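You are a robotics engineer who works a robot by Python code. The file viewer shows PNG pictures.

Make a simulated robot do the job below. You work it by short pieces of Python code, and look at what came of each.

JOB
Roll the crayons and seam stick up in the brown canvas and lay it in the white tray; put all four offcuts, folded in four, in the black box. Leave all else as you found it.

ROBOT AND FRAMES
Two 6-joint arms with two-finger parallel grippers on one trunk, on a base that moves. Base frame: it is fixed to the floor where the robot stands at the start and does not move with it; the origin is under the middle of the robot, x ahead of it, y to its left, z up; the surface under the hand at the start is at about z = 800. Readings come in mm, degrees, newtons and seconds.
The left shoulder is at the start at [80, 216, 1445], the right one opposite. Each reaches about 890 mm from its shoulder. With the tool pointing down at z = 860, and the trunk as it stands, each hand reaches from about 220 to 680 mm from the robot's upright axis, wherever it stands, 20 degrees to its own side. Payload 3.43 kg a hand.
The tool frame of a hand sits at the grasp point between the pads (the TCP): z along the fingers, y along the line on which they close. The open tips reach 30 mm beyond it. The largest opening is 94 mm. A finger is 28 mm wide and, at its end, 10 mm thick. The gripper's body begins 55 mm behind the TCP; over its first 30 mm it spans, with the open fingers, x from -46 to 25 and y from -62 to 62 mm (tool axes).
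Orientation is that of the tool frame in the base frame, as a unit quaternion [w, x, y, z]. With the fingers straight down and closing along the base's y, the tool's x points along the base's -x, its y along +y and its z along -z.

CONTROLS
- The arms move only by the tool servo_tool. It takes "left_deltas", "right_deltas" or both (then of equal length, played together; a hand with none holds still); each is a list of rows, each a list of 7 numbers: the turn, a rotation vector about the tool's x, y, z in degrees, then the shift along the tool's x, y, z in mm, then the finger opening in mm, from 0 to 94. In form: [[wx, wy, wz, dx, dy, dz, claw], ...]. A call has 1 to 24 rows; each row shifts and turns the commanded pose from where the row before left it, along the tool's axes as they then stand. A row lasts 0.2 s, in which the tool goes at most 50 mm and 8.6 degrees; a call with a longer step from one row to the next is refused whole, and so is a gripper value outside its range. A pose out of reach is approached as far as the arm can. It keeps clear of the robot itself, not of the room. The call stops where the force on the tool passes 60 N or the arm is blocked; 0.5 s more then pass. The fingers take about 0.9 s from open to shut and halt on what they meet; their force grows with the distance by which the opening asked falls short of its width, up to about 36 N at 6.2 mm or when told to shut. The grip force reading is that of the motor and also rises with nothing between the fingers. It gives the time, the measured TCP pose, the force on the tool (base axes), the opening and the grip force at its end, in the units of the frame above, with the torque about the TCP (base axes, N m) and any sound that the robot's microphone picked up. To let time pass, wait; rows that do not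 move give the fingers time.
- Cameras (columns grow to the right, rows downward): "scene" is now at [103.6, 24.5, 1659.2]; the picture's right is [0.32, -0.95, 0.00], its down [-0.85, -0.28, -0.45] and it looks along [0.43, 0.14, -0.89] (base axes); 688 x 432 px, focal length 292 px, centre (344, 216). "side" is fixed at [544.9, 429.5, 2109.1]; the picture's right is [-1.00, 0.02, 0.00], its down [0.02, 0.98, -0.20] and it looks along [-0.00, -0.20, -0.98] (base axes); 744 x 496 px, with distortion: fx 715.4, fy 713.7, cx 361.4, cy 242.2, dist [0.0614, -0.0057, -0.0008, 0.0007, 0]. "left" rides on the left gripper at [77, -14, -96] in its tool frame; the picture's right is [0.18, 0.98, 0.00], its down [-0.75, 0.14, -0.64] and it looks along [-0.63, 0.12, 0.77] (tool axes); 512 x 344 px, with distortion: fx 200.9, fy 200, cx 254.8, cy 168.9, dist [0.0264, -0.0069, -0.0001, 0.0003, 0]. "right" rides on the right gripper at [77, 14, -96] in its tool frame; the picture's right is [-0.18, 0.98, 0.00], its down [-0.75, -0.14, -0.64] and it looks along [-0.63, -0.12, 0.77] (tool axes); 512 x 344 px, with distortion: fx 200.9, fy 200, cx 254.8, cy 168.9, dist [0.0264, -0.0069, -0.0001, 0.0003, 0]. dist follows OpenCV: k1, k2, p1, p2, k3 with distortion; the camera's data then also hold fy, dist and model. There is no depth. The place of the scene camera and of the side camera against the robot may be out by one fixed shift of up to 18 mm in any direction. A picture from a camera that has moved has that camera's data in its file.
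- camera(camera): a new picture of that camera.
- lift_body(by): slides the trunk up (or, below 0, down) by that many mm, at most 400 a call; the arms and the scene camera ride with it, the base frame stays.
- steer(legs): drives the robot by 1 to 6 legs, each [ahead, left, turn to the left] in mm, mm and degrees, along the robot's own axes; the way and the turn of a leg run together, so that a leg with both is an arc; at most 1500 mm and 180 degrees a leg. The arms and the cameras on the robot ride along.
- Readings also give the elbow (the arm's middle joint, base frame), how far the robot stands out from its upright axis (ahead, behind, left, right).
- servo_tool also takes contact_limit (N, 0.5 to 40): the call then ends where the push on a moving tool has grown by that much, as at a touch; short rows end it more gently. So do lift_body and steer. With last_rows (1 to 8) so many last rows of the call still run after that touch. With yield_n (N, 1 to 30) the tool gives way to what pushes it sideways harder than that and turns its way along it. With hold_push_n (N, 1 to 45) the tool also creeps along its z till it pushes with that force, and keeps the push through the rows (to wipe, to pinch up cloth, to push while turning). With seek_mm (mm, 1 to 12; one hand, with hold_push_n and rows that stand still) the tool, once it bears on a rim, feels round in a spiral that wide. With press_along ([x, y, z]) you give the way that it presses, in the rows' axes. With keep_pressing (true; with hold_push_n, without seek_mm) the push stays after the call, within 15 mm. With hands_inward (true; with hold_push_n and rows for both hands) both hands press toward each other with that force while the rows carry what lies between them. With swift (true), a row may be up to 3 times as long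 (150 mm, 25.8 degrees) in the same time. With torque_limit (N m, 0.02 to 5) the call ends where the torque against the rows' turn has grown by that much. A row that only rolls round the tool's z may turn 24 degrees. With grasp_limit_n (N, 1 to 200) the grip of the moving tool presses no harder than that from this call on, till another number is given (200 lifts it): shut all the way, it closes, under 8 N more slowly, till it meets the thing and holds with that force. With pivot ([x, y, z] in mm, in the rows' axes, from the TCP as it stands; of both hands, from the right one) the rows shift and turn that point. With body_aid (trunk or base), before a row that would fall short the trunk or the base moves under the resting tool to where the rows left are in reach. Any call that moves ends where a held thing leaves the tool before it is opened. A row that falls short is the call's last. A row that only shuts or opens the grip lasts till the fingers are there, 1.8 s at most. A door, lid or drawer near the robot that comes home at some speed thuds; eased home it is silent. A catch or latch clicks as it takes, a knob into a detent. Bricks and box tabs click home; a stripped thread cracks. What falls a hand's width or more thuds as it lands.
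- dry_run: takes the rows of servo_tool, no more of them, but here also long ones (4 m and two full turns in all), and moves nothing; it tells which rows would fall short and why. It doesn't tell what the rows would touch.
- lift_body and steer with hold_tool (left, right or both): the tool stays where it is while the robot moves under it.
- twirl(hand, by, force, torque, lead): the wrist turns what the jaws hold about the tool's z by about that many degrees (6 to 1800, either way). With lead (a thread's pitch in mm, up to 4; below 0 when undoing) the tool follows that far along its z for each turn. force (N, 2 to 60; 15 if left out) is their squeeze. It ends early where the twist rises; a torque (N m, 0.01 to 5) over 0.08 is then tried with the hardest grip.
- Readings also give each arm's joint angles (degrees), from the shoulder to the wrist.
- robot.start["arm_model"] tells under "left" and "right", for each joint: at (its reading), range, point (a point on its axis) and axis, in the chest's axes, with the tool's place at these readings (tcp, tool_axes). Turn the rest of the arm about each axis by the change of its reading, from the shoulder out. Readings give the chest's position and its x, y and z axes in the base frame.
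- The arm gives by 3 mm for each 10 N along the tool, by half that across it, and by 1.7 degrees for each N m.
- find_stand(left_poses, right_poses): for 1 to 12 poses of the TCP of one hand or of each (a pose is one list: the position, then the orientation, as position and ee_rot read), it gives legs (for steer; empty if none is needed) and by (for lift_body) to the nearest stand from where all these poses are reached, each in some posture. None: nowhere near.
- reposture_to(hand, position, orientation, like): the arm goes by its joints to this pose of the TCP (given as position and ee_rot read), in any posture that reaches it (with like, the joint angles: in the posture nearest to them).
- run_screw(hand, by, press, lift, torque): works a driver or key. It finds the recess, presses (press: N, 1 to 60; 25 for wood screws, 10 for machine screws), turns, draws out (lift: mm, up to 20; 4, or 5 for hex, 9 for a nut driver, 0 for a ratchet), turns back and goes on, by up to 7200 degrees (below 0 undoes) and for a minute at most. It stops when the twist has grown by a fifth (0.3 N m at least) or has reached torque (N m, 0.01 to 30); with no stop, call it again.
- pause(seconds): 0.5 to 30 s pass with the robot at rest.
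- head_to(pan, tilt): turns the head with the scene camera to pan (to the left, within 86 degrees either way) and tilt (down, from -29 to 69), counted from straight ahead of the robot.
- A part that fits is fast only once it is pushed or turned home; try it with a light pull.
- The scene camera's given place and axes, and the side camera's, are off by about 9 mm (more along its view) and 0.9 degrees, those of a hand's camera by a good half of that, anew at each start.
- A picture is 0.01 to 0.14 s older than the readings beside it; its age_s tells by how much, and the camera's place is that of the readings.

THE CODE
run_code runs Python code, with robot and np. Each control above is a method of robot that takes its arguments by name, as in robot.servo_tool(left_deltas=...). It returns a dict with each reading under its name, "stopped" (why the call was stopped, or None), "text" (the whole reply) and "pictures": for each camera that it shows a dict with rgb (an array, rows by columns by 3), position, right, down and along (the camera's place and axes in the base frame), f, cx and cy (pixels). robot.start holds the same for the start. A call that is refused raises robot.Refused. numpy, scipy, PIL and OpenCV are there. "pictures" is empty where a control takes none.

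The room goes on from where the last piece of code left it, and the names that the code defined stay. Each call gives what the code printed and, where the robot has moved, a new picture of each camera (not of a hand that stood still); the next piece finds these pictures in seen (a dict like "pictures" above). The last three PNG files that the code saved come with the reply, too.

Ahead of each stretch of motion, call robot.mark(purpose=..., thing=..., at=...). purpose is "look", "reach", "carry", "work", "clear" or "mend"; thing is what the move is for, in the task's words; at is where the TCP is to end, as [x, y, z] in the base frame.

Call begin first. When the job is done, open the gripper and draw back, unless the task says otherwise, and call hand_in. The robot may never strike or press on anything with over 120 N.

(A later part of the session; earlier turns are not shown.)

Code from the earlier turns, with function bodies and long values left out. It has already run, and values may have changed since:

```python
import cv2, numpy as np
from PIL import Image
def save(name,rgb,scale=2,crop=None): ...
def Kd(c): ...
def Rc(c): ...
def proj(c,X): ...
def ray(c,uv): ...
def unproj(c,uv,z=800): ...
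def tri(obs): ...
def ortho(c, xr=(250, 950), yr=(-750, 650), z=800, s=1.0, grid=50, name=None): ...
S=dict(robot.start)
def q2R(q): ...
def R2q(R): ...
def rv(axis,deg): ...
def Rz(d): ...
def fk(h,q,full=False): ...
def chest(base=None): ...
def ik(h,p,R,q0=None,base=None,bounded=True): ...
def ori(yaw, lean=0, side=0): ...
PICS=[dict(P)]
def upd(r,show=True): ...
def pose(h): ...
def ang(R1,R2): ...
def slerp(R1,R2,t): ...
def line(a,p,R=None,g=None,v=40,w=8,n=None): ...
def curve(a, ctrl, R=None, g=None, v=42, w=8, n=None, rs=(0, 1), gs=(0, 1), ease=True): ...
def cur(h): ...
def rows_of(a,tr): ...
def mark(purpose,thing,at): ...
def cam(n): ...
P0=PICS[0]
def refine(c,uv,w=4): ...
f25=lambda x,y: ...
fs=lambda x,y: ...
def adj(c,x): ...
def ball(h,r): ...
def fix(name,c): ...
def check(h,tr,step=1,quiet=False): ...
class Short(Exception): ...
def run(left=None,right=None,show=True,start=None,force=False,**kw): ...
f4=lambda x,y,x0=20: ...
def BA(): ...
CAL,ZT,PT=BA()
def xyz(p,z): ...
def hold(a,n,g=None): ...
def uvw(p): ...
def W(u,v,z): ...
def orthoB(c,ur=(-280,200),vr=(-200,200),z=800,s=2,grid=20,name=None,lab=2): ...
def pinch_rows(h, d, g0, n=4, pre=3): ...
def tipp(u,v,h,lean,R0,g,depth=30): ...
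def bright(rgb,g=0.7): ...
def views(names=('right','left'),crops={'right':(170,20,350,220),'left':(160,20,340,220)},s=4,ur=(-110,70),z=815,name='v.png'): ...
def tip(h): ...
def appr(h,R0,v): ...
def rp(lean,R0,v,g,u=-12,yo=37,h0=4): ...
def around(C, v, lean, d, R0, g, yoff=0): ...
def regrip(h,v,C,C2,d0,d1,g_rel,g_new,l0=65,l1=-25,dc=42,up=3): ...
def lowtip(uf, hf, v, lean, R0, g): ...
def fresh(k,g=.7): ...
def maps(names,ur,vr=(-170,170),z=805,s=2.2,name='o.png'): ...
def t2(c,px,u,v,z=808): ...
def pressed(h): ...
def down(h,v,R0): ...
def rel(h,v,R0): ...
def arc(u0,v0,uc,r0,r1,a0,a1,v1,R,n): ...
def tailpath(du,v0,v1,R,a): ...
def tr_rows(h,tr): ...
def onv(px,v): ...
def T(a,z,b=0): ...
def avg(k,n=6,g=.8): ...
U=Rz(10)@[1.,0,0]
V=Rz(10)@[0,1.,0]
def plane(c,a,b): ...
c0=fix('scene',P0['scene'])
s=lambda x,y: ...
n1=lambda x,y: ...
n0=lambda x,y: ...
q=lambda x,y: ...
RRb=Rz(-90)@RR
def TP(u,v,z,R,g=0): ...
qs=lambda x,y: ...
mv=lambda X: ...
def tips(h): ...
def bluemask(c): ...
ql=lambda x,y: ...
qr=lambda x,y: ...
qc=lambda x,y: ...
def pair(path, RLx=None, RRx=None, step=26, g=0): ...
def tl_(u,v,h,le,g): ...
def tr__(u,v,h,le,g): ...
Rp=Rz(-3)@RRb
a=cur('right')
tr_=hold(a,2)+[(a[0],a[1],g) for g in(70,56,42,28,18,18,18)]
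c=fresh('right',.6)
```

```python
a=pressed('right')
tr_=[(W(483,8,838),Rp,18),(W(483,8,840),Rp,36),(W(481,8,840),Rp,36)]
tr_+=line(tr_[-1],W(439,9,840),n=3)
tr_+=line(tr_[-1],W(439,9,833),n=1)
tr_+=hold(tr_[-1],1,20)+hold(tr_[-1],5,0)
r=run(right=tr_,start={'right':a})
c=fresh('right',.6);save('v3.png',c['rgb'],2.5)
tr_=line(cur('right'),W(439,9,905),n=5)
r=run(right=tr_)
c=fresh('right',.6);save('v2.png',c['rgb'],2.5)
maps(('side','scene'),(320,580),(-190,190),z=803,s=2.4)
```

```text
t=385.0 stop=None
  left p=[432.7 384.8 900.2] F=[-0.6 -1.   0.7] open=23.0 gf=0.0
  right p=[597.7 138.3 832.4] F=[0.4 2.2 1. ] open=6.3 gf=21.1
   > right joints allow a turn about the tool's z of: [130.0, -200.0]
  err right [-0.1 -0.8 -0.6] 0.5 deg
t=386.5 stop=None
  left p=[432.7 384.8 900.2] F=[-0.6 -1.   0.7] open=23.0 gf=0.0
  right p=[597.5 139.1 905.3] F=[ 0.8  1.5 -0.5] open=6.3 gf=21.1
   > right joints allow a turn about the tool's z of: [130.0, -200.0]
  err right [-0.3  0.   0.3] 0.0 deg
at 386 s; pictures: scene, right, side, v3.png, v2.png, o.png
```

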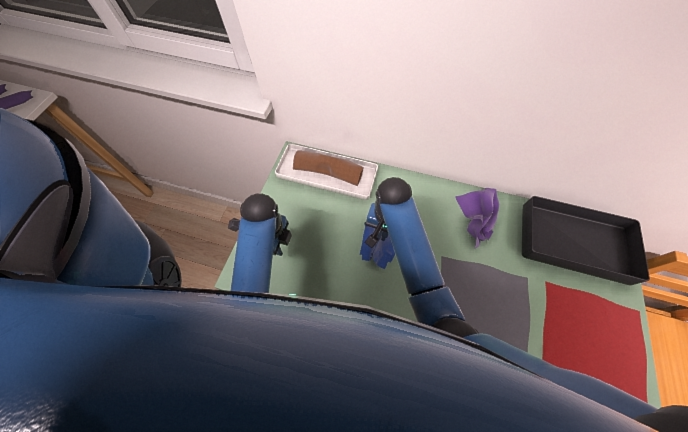

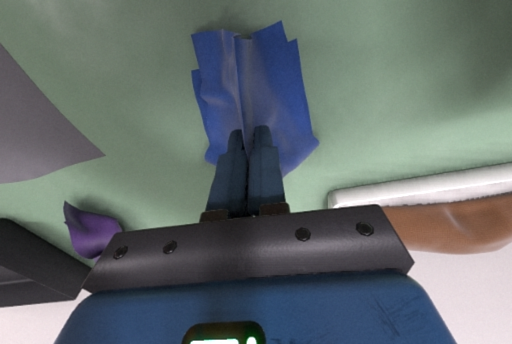

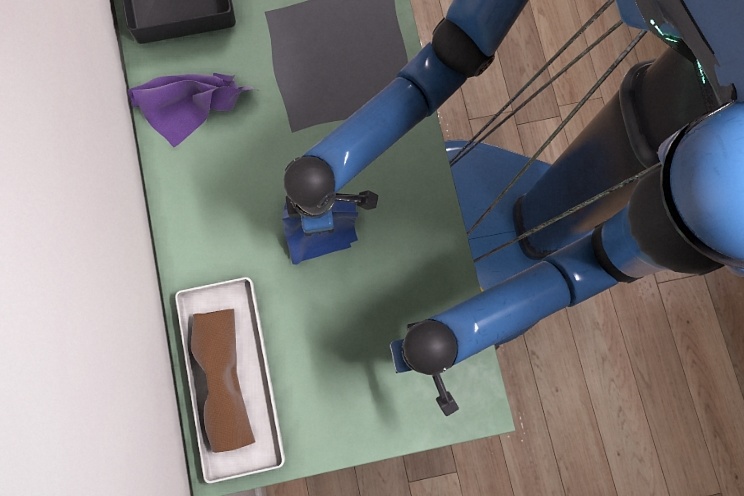

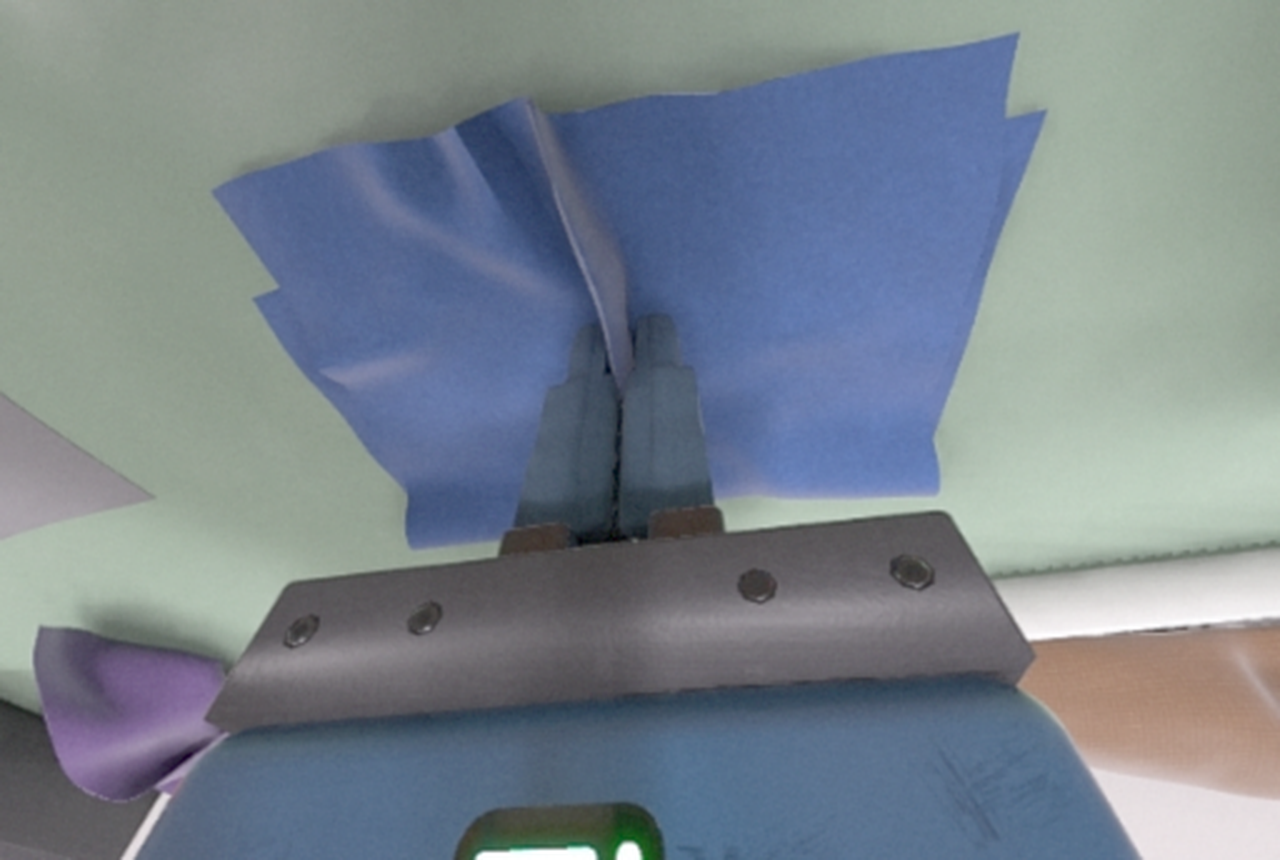

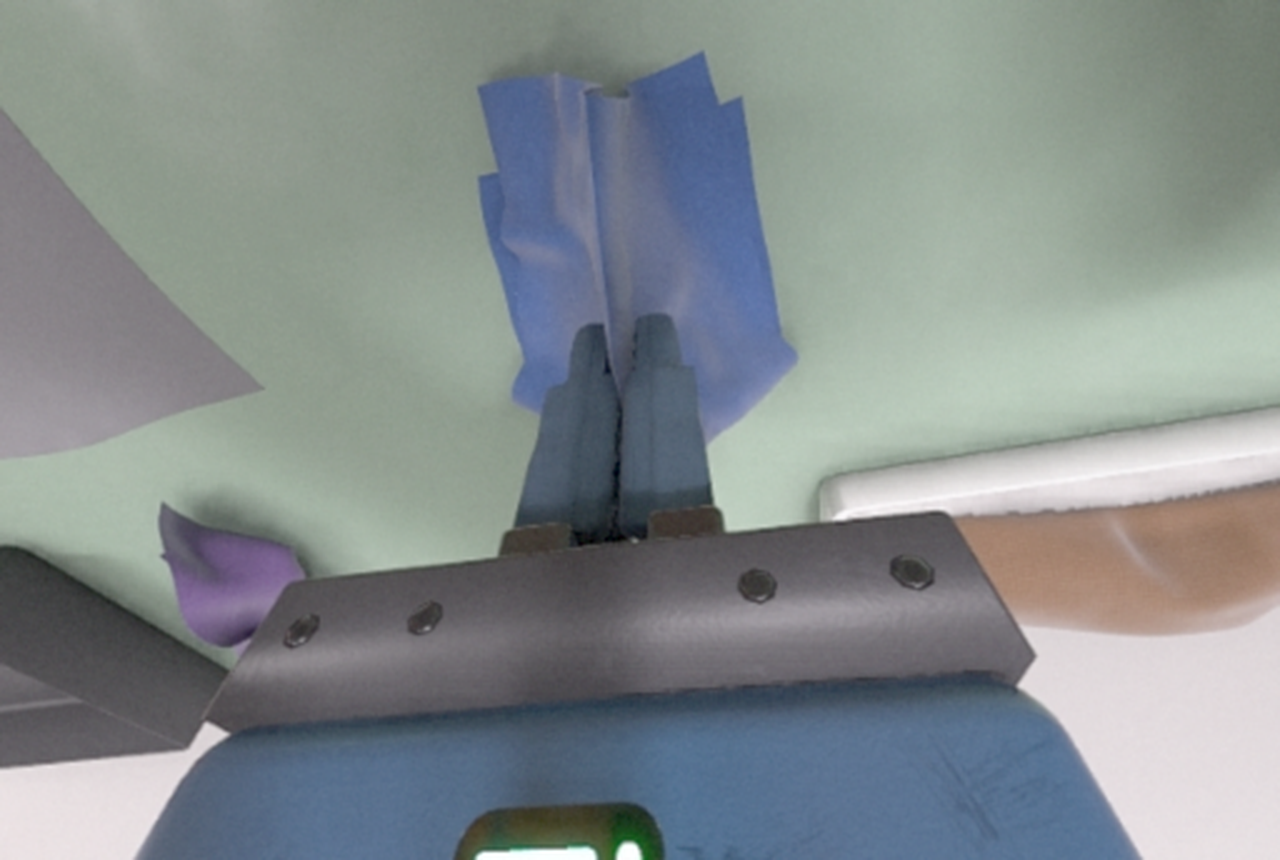

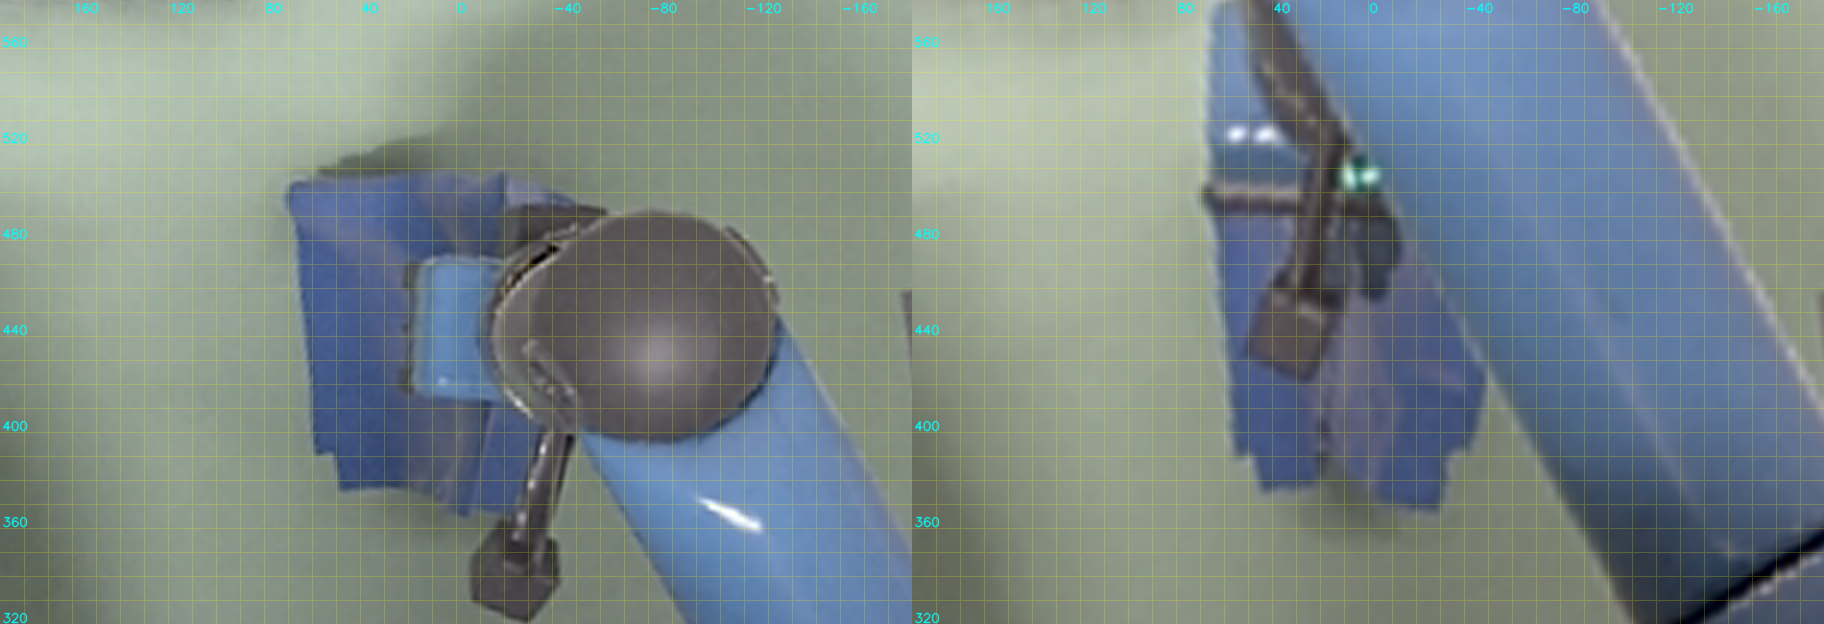

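```python
cL=fresh('left',.6);cS=fresh('side',.6)
save('v2.png',cL['rgb'],5,(0,20,200,344))
save('v3.png',cS['rgb'],3.2,(400,60,744,400))
print(robot.start['text'][:1500])
print(len(PICS),[list(p.keys()) for p in PICS][:10])
```

```text
clock: 0.0
left_position: [460.3, 424.3, 982.5]
left_ee_rot: [0.0, 0.0, 1.0, 0.0]
left_contact_force: [0.0, 0.0, 0.0]
left_torque: [0.0, 0.0, 0.0]
left_opening: 94.0
left_grip_force: 0.0
left_joint angles: [28.8, 14.3, 0.0, 97.9, 0.0, -112.1, -28.7]
left_elbow: [190.0, 276.0, 1102.0]
right_position: [546.1, -36.5, 1031.3]
right_ee_rot: [0.0, 0.0, 1.0, 0.0]
right_contact_force: [0.0, 0.0, 0.0]
right_torque: [0.0, 0.0, 0.0]
right_opening: 94.0
right_grip_force: 0.0
right_joint angles: [-21.0, 26.6, 0.0, 88.2, 0.0, -114.8, 21.0]
right_elbow: [262.0, -146.0, 1137.0]
trunk travel left (down, up): [-776.0, 64.0]
robot x, y, heading: [1.0, 0.4, -0.1]
stands out: [600.0, 330.0, 490.0, 310.0]
chest position: [0.3, 0.1, 1444.3]
chest axes: [[1.0, 0.0, -0.0002], [0.0, 1.0, -0.0001], [0.0002, 0.0001, 1.0]]
head pan, tilt: [18.4, 62.9]
1 [['scene', 'right', 'left', 'side']]
at 386 s; pictures: v2.png, v3.png
```

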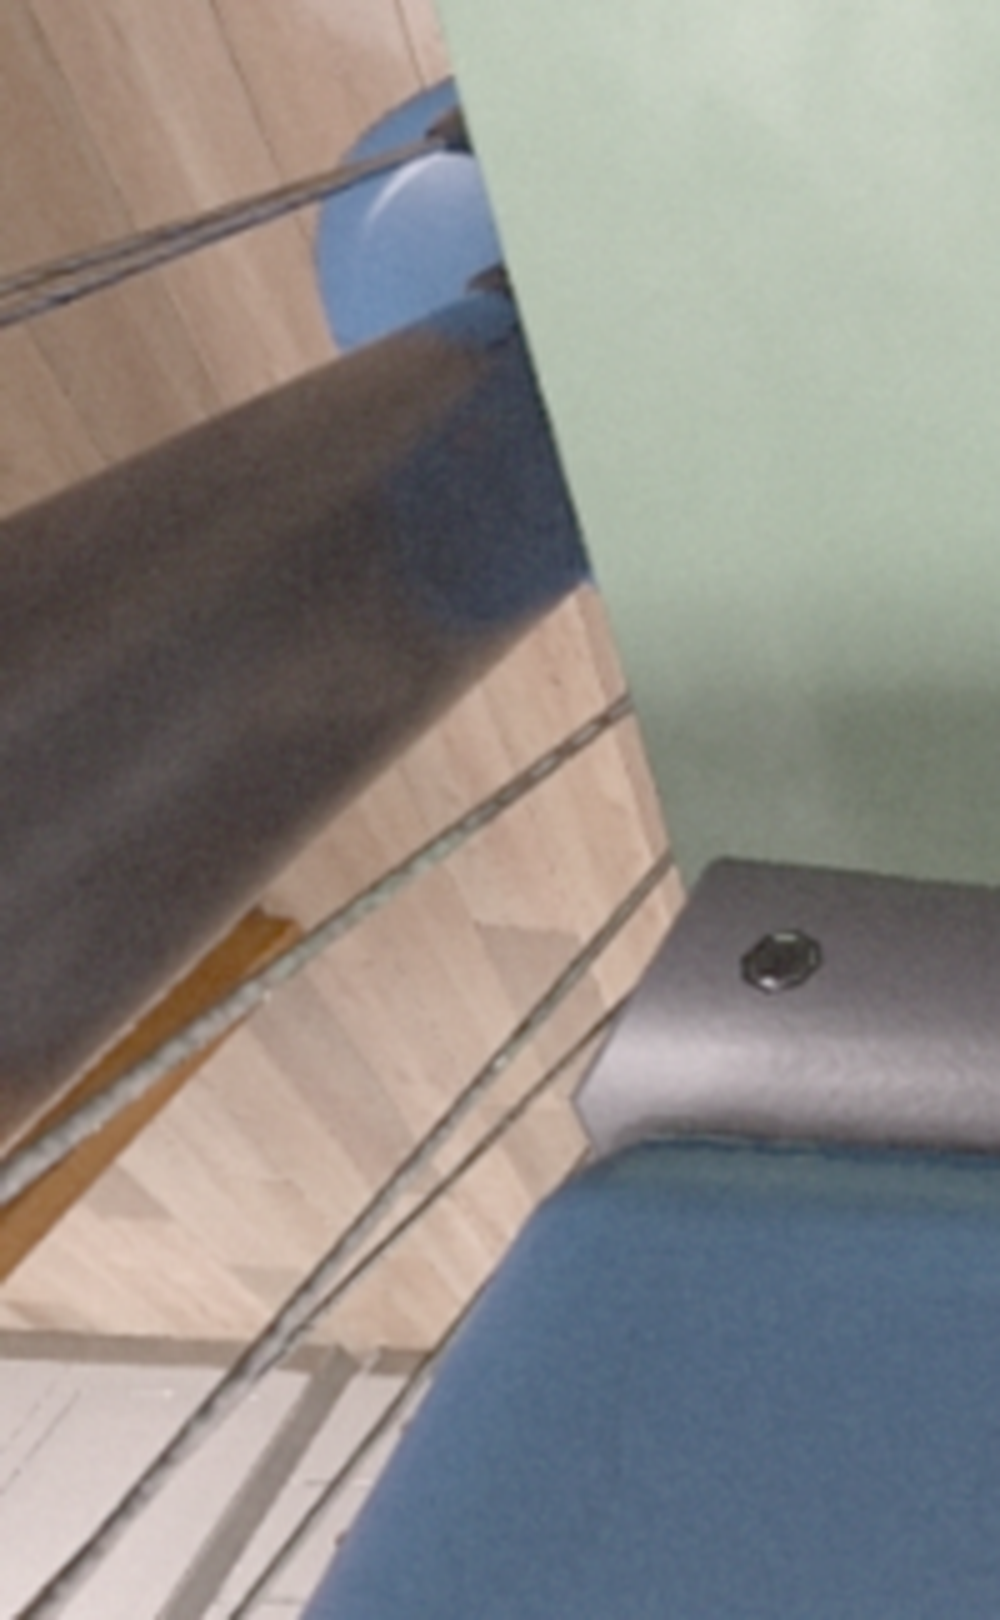

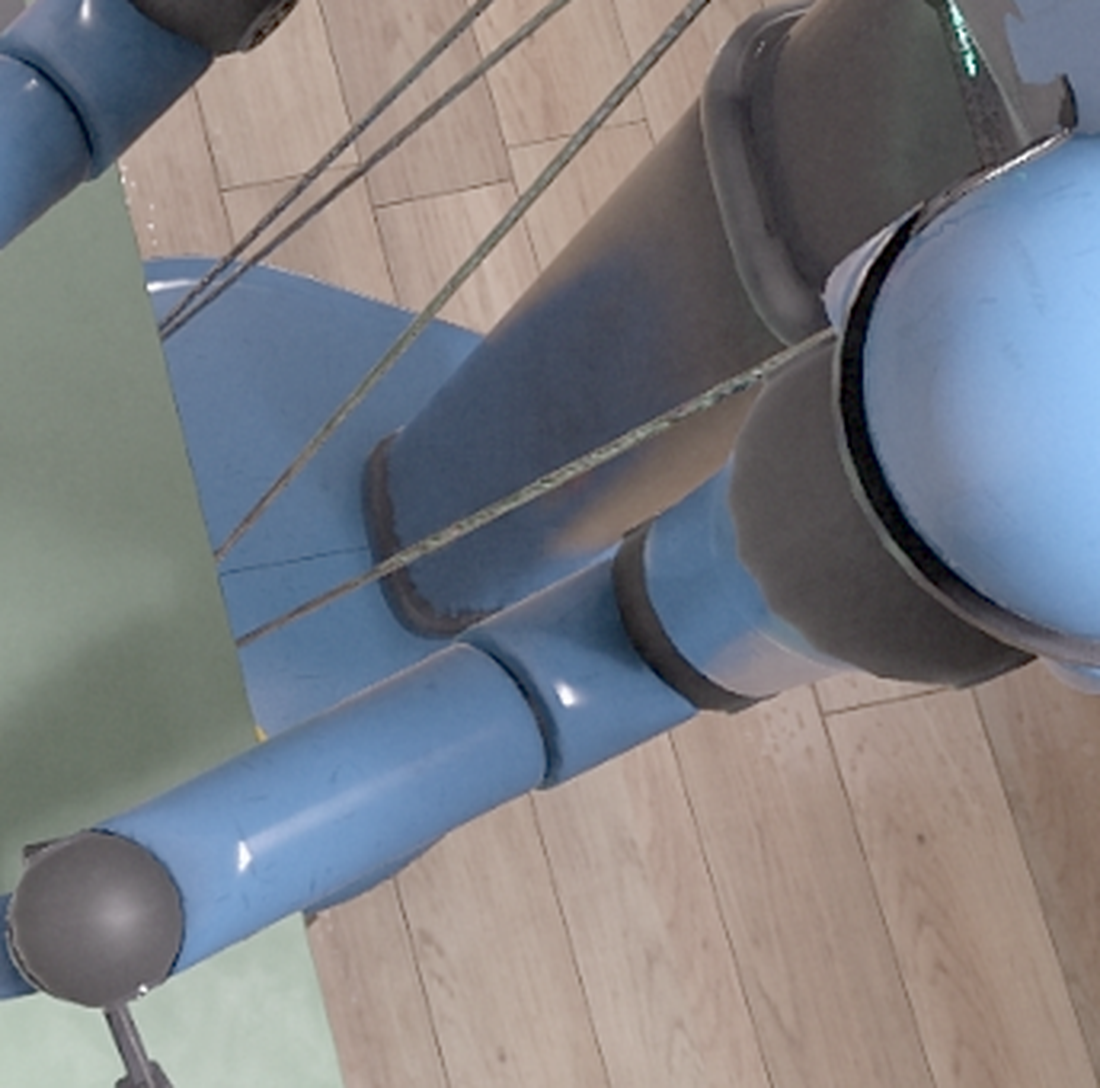

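```python
print('orange foot',uvw(unproj(cL,(55,203),0)))
print('base lobe',[uvw(unproj(cS,p,220)) for p in[(460,140),(445,142),(510,338),(497,346),(605,235),(550,165)]])
print('left thing',uvw(unproj(cS,(497,347),0)),'back leg',uvw(unproj(cS,(260,490),0)))
print('table corners',uvw(unproj(cS,(514,431),800)),uvw(unproj(c0,n0(1140,980),800)))
ims=[bright(P0[k]['rgb'],.7) for k in('scene','side')]
save('v2.png',ims[0],2.4);save('v3.png',ims[1],2.2)
save('o.png',np.hstack([bright(P0[k]['rgb'],.7) for k in('left','right')]),1.8)
```

```text
orange foot [[ -889.6 -1041.      0. ]]
base lobe [array([[  13.9, -291.7,  220. ]]), array([[  56.1, -294.3,  220. ]]), array([[  9.4, 270. , 220. ]]), array([[ 47.8, 283.6, 220. ]]), array([[-308.1,   50.6,  220. ]]), array([[-212.8, -171. ,  220. ]])]
left thing [[  4.1 282.9   0. ]] back leg [[751.9 536.2   0. ]]
table corners [[171.5 444.6 800. ]] [[ 304.  -770.9  800. ]]
at 386 s; pictures: v2.png, v3.png, o.png
```

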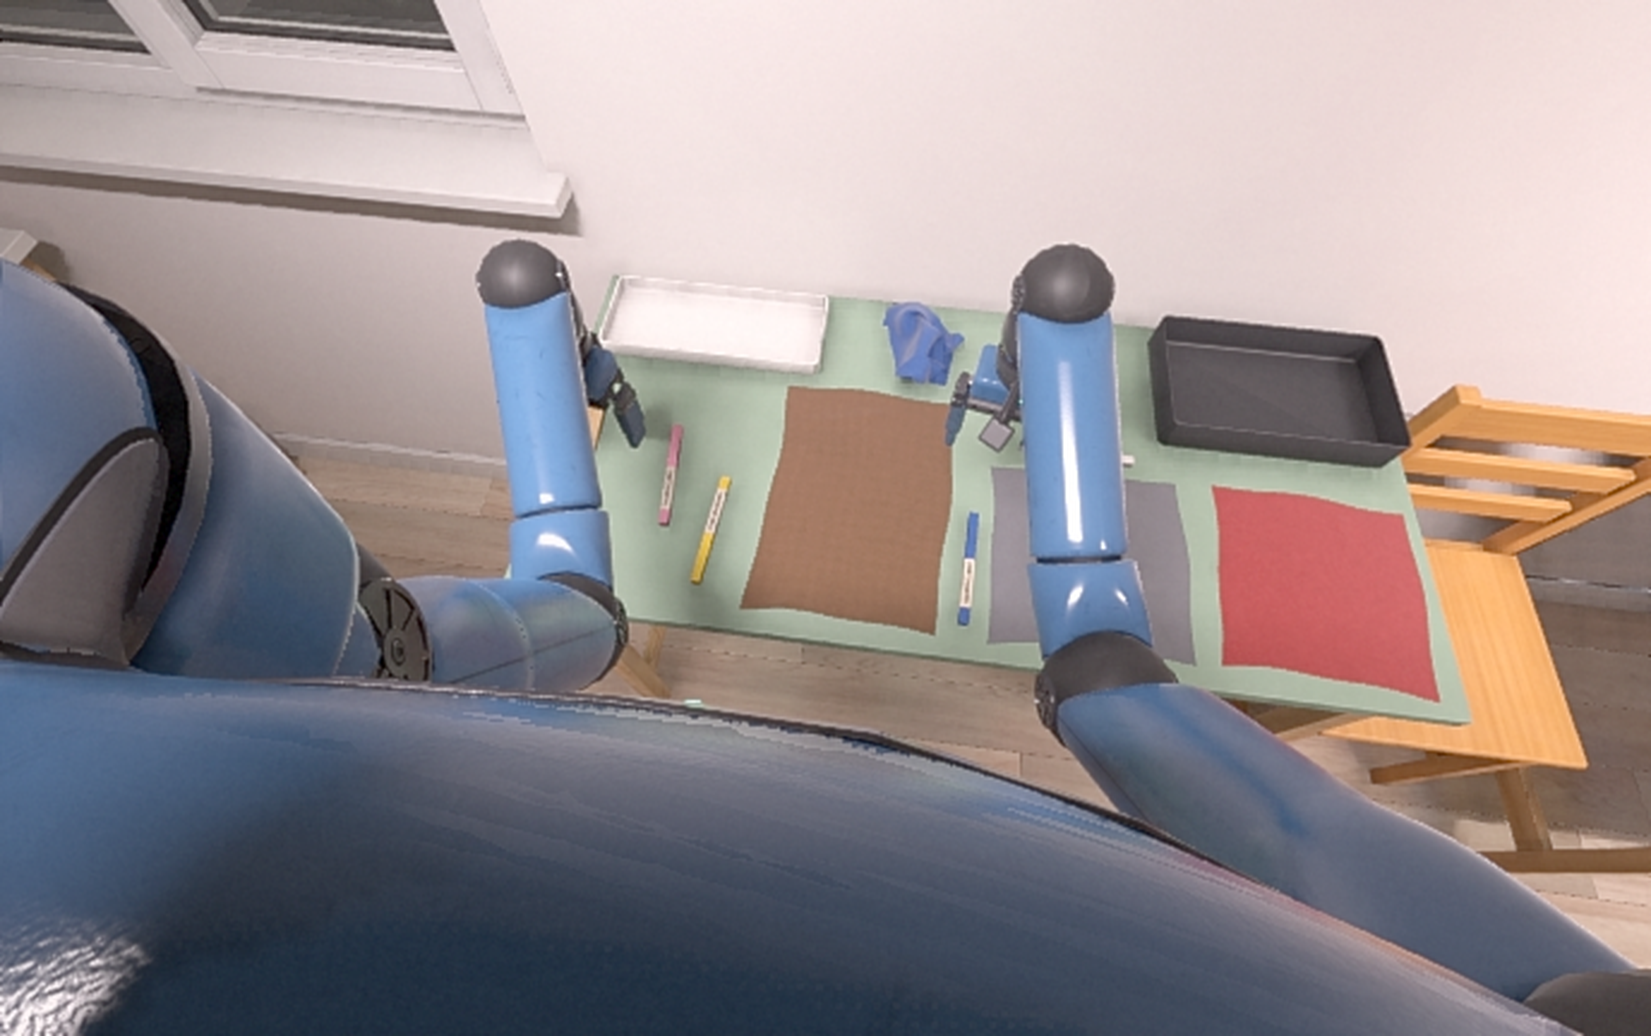

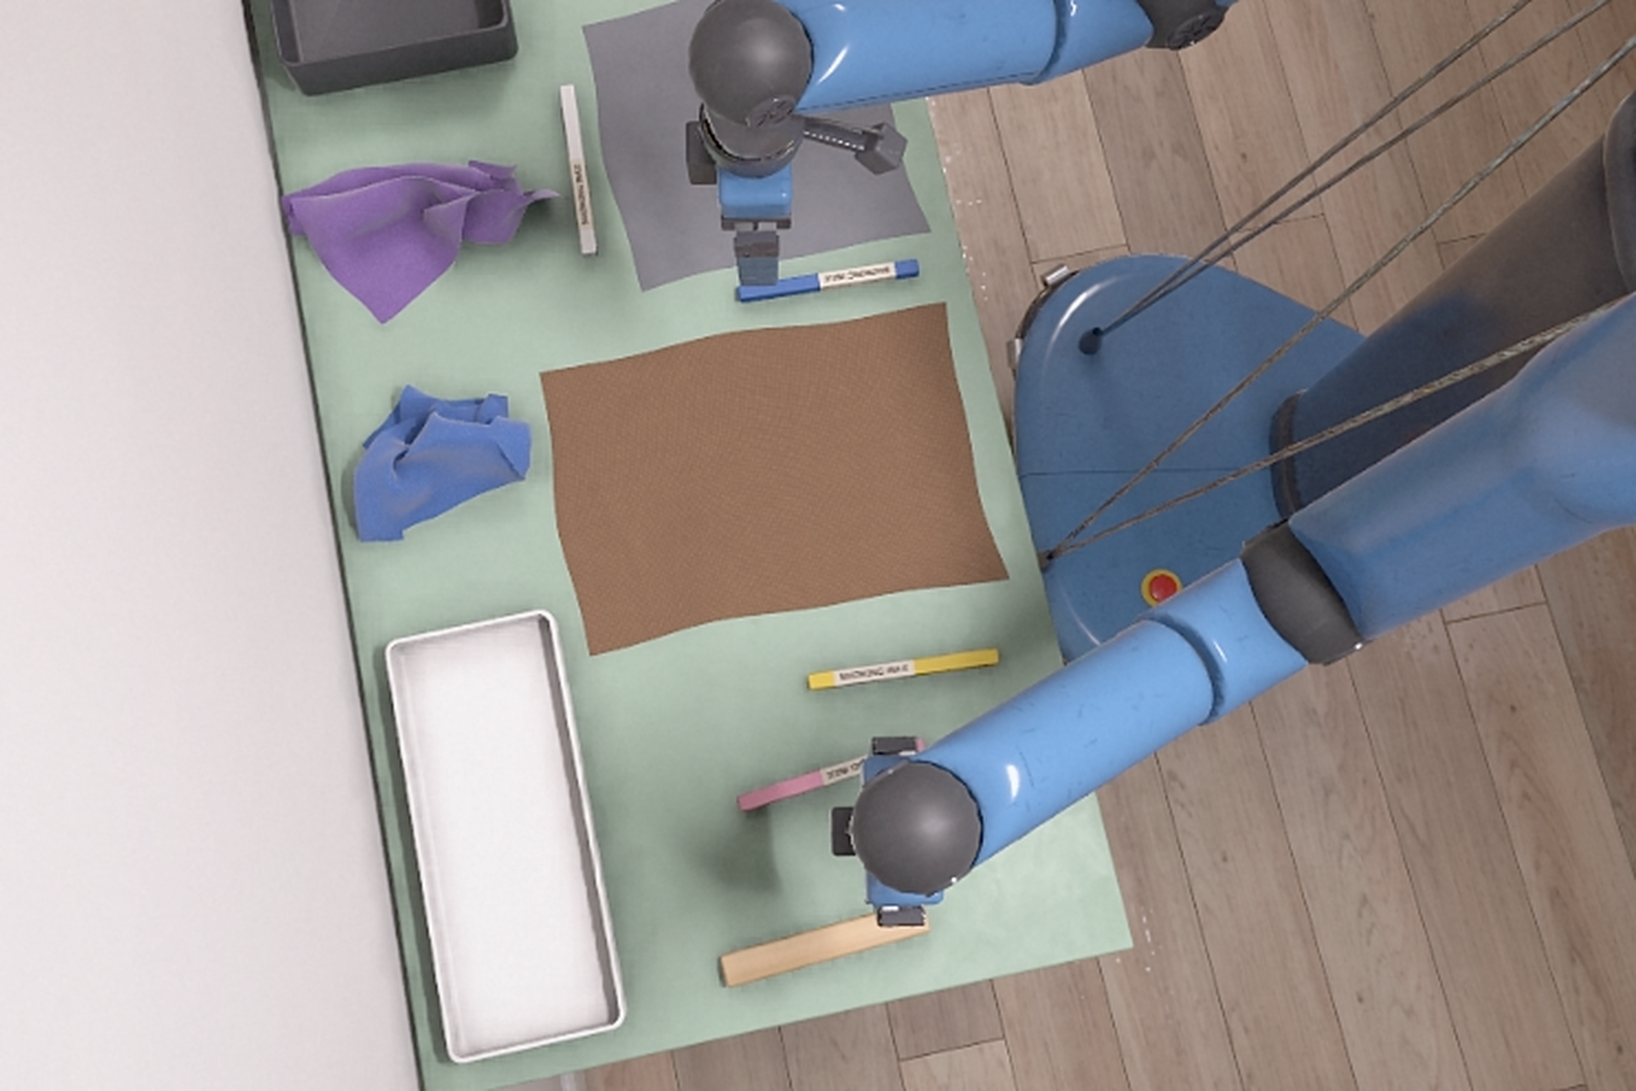

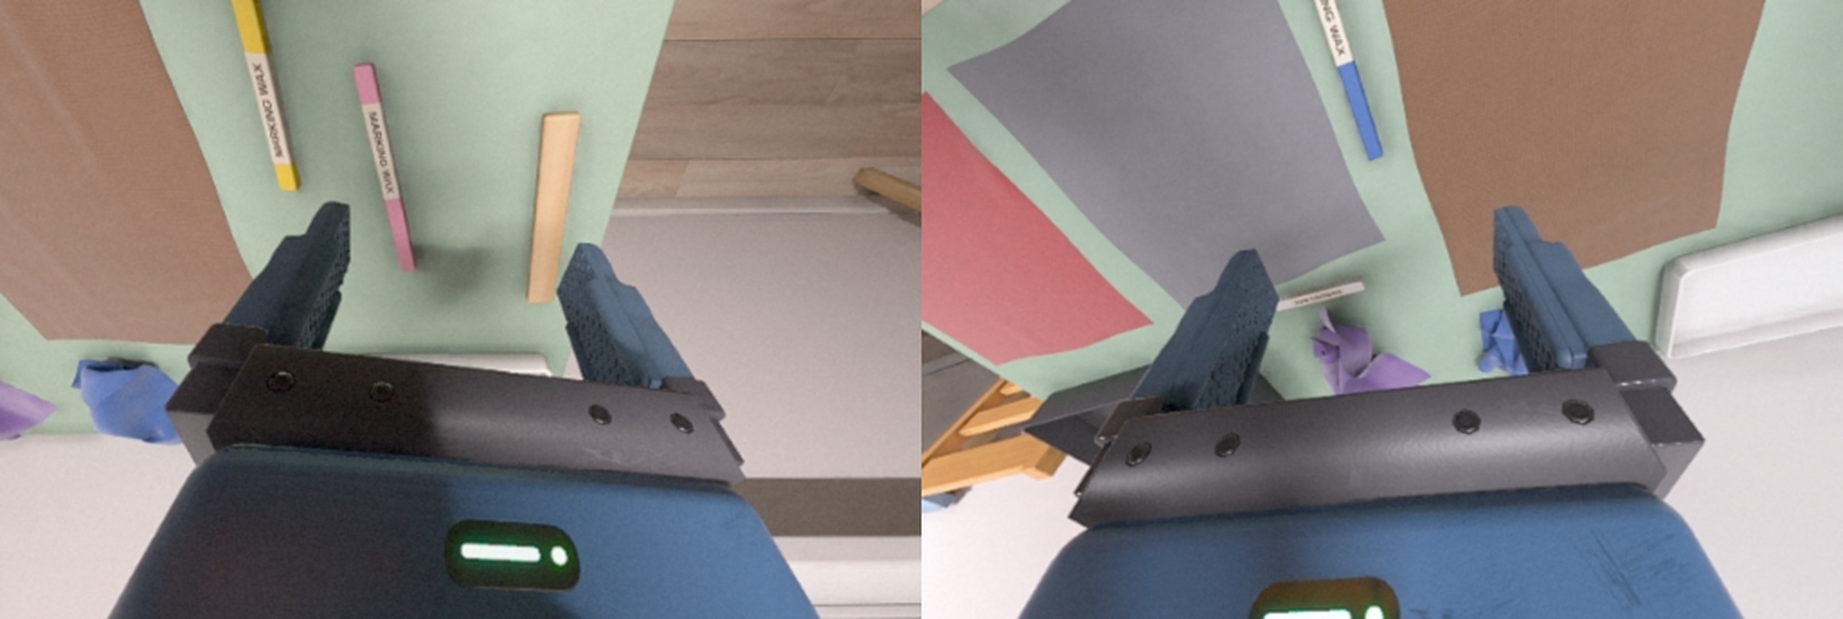

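```python
s0=fix('side',P0['side'])
print('leg foot',[uvw(unproj(c0,(x/2.4,y/2.4),0))[0] for x,y in[(645,697),(668,697)]],'leg upper',[uvw(unproj(c0,(x/2.4,y/2.4),z))[0] for x,y in[(622,660)] for z in (200,300,400)])
print('right leg',[uvw(unproj(c0,(x/2.4,y/2.4),z))[0] for x,y in[(1290,735),(1355,715)] for z in (300,500,700)])
for z in (120,250): print(z,[np.round(unproj(s0,(x/2.2,y/2.2),z)[0][:2]) for x,y in[(1018,470),(1008,345),(1050,270),(1150,254),(1220,265),(1365,335)]])
print('chair',[uvw(unproj(c0,(x/2.4,y/2.4),z))[0] for x,y,z in[(1585,765,450),(1330,735,450),(1375,778,0),(1535,855,0),(1495,860,0)]])
```

```text
leg foot [array([221.6, 447.4,   0. ]), array([229. , 393.8,   0. ])] leg upper [array([253.5, 458.3, 200. ]), array([230.1, 425. , 300. ]), array([206.6, 391.8, 400. ])]
right leg [array([ 262.5, -857.5,  300. ]), array([ 210.9, -735.2,  500. ]), array([ 159.2, -613. ,  700. ]), array([ 317.5, -985.9,  300. ]), array([ 257.8, -844.7,  500. ]), array([ 198.1, -703.5,  700. ])]
120 [array([219., -43.]), array([ 223., -215.]), array([ 162., -318.]), array([  27., -337.]), array([ -65., -319.]), array([-248., -215.])]
250 [array([240., -12.]), array([ 244., -172.]), array([ 186., -269.]), array([  60., -286.]), array([ -26., -269.]), array([-197., -173.])]
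chair [array([  240.8, -1237.1,   450. ]), array([ 232.9, -832. ,  450. ]), array([  269.8, -1213.9,     0. ]), array([  155.5, -1518.4,     0. ]), array([  133.7, -1431.2,     0. ])]
at 386 s; pictures: none, as the robot has not moved
```

```python
mark('carry','blue offcut (to the black box)',W(626,-560,990))
r=run(right=line(cur('right'),W(450,0,992),n=3),show=False)
upd(robot.steer(legs=[[0,-395,0.8]]))
print(S['robot x, y, heading'],uvw(np.r_[S['robot x, y, heading'][:2],0]),S['chest position'])
save('v2.png',np.hstack([fresh(k,.6)['rgb'] for k in('left','right')]),1.9)
```

```text
t=390.1 stop=None
  left p=[494.4 -14.8 900.9] F=[-1.2  0.1  2. ] open=23.0 gf=0.1
  right p=[ 676.8 -264.7  991.6] F=[0.1 1.9 1.2] open=6.3 gf=21.2
[234.9, -346.3, 10.2] [[  -2.6 -406.     0. ]] [235.0, -352.2, 1449.1]
at 391 s; pictures: scene, right, left, side, v2.png
```

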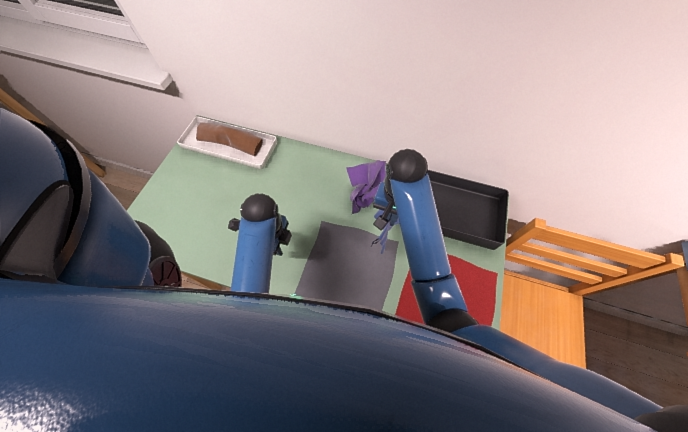

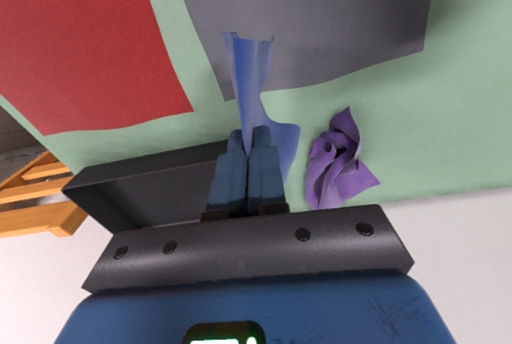

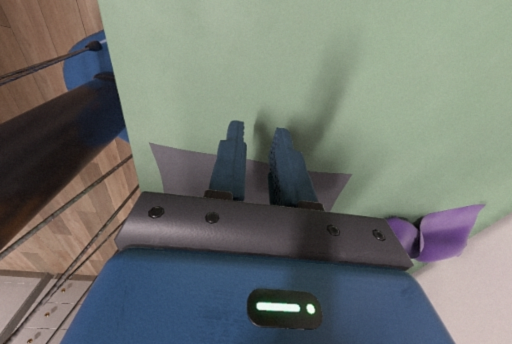

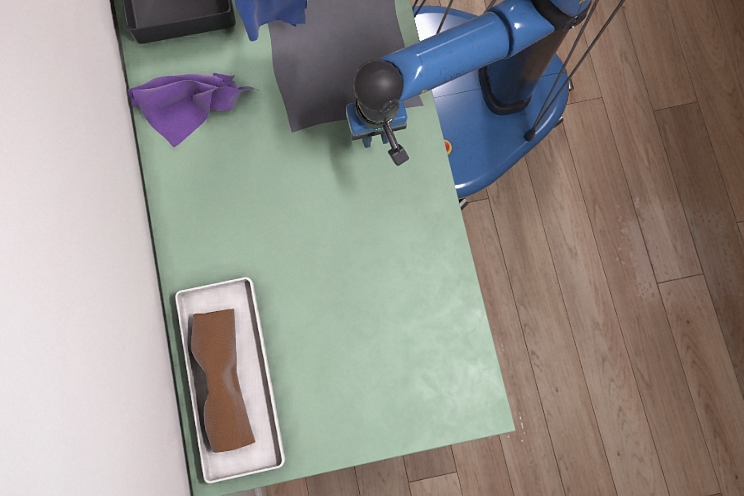

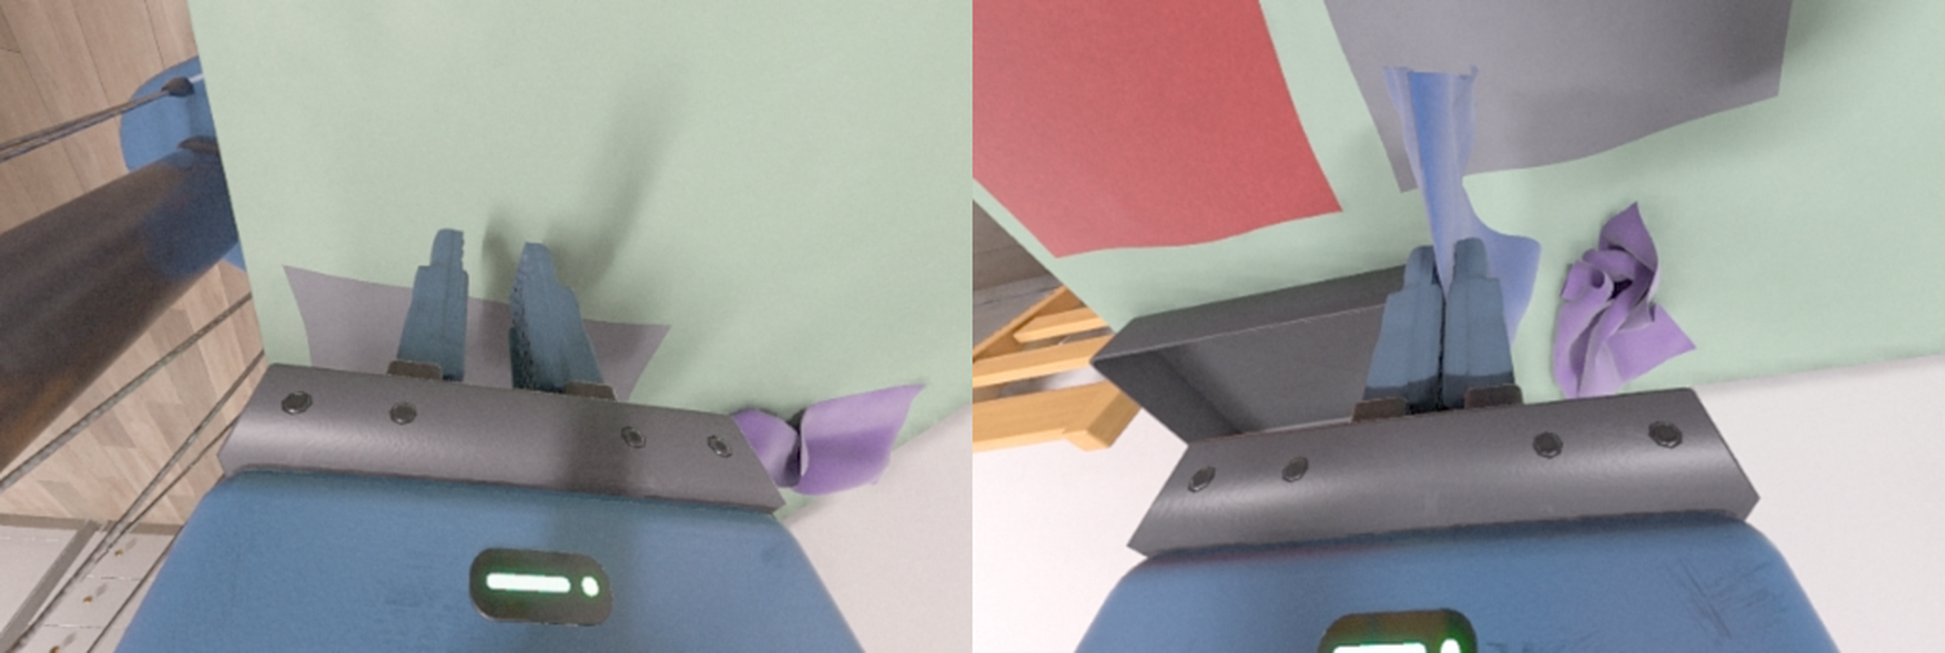

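```python
cR=fresh('right',.6);cC=fresh('scene',.6);cL=fresh('left',.6)
Image.fromarray(np.hstack([orthoB(c_,(160,760),(-790,-130),z=800,s=1.3,grid=20,lab=2) for c_ in(cC,cR)])).save('o.png')
print({k:np.round(uvw(np.r_[v,800])[0][:2]) for k,v in PT.items()})
def side_pose(u,v,h,side,g=0,R0=None,le=0):
    R=rv(U,-side)@rv(V,-le)@(RRb if R0 is None else R0)   # side>0: the hand leans to the left
    return (W(u,v,804+h)-30*R[:,2],R,g)
for zt in (1449,1420,1390):
    b=(235,-352,10.2,zt)
    print(zt,[round(ik('right',*side_pose(607,v,h,sd)[:2],base=b)[1],1) for v,h,sd in((-715,100,0),(-660,50,20),(-622,10,35),(-445,100,0),(-490,50,-15),(-535,10,-30))])
```

```text
{'+blF': array([ 375., -166.]), '+pkF': array([459., 268.]), '+pkL': array([389., 261.]), '+stF': array([498., 396.]), '+whL': array([ 497., -228.]), '+whR': array([ 488., -386.]), '+ylF': array([383., 181.]), 'cFL': array([560., 123.]), 'cFR': array([ 560., -131.]), 'cNL': array([198., 128.]), 'cNR': array([ 197., -125.]), 'gFL': array([ 458., -186.]), 'gFR': array([ 466., -446.]), 'gNL': array([ 196., -191.]), 'gNR': array([ 204., -450.]), 'pkFb': array([458., 273.]), 'pkLb': array([389., 266.]), 'rFL': array([ 470., -496.]), 'rFR': array([ 459., -753.]), 'rNL': array([ 208., -480.]), 'rNR': array([ 198., -738.]), 'tNL': array([169., 443.])}
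1449 [0.0, 0.0, 15.1, 0.0, 0.0, 0.0]
1420 [0.0, 0.0, 2.0, 0.0, 0.0, 0.0]
1390 [0.0, 0.0, 0.0, 0.0, 0.0, 0.0]
at 393 s; pictures: o.png
```

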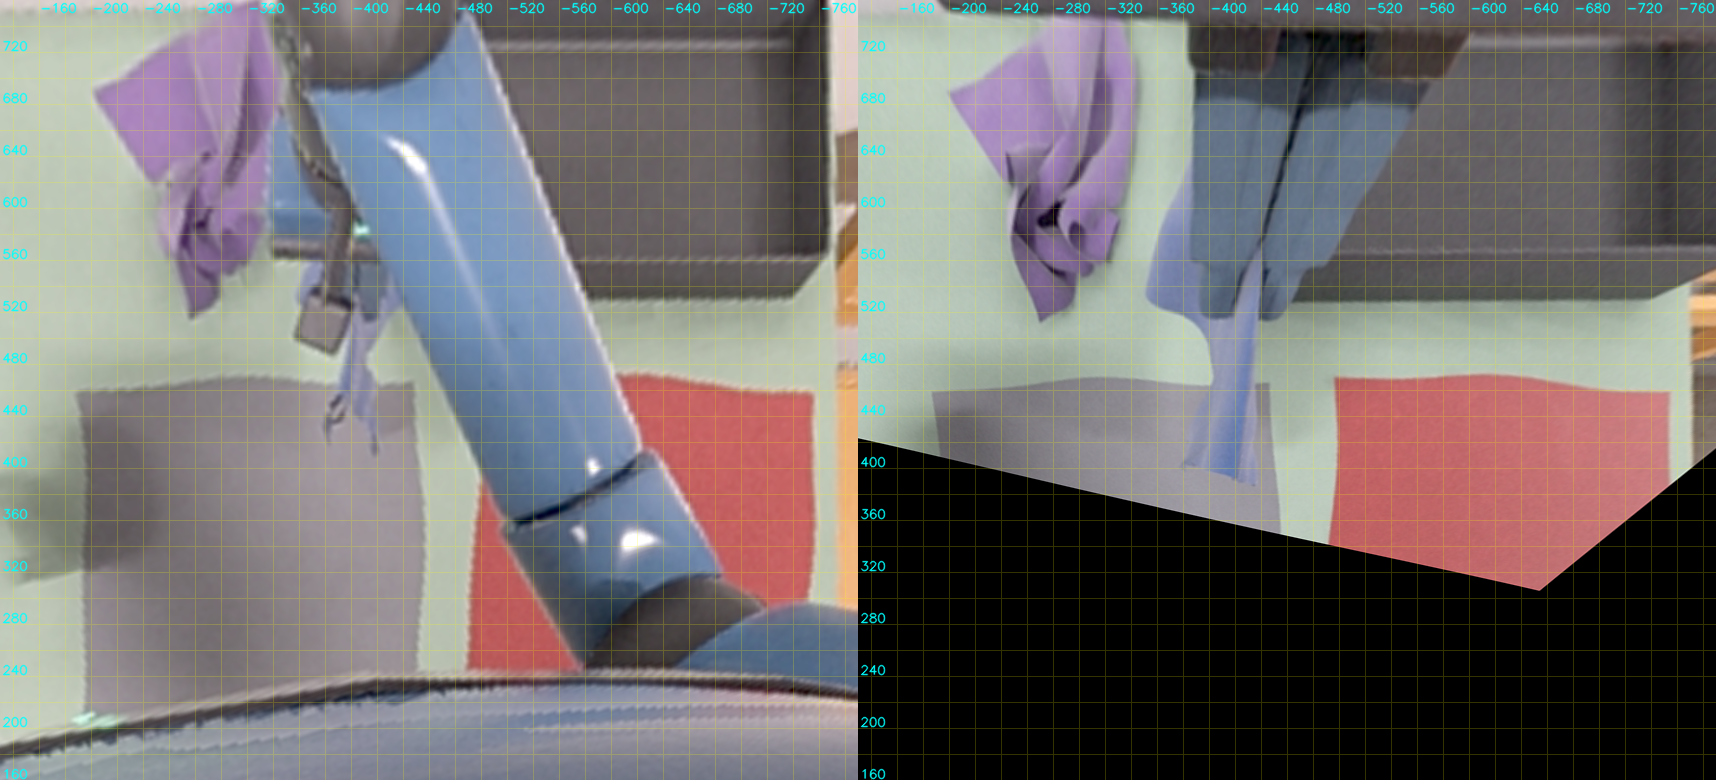

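```python
def poly(P,fn,step=24,wcol=None):
    P=np.array(P,float);d=np.linalg.norm(np.diff(P[:,:3],axis=0),axis=1)
    if wcol: d=np.maximum(d,np.abs(np.diff(P[:,wcol],axis=0)).sum(1)*step/7)
    L=np.r_[0,np.cumsum(d+1e-6)];n=int(np.ceil(L[-1]/step))
    return [fn(*[np.interp(s_,L,P[:,j]) for j in range(P.shape[1])]) for s_ in np.arange(1,n+1)/n*L[-1]]
mark('carry','blue offcut (into the black box)',W(618,-565,840))
tr_=curve(cur('right'),[W(618,-395,994),side_pose(618,-430,148,0)[0]],R=RRb,v=32)
tr_+=poly([(618,-430,148,0),(618,-470,104,-4),(618,-500,70,-14),(618,-535,30,-28),(618,-552,12,-35)],side_pose,step=17,wcol=[3])
print(len(tr_),robot.dry_run(right_deltas=rows_of(cur('right'),tr_))['text'])
r=run(right=tr_)
save('v2.png',fresh('right',.55)['rgb'],3)
Image.fromarray(np.hstack([orthoB(fresh(k,.55),(500,760),(-760,-400),z=806,s=2.4,grid=10,lab=4) for k in('scene','right')])).save('o.png')
```

```text
19 right hand would fall short: row 19 (row 19: the arm is stretched; short by 18.0 mm and 4.0 degrees; the last pose is in reach with the trunk moved by -150.0 mm; with body_aid the robot looks for a place from which the rows are in reach)
check right n 19 err 12.1 jump 22 end [  6.2  45.   12.5  37.9 -64.8 -24.4] J6min -112 J4min 12
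Traceback (most recent call last):
  File "code137", line 11, in <module>
    r=run(right=tr_)
  File "code10", line 14, in run
    if check(h,tr[h],quiet=True)>1.5 and not force: raise Short('plan out of reach '+h)
                                                    ^^^^^^^^^^^^^^^^^^^^^^^^^^^^^^^^^^^
Short: plan out of reach right
at 393 s; pictures: scene, side
```

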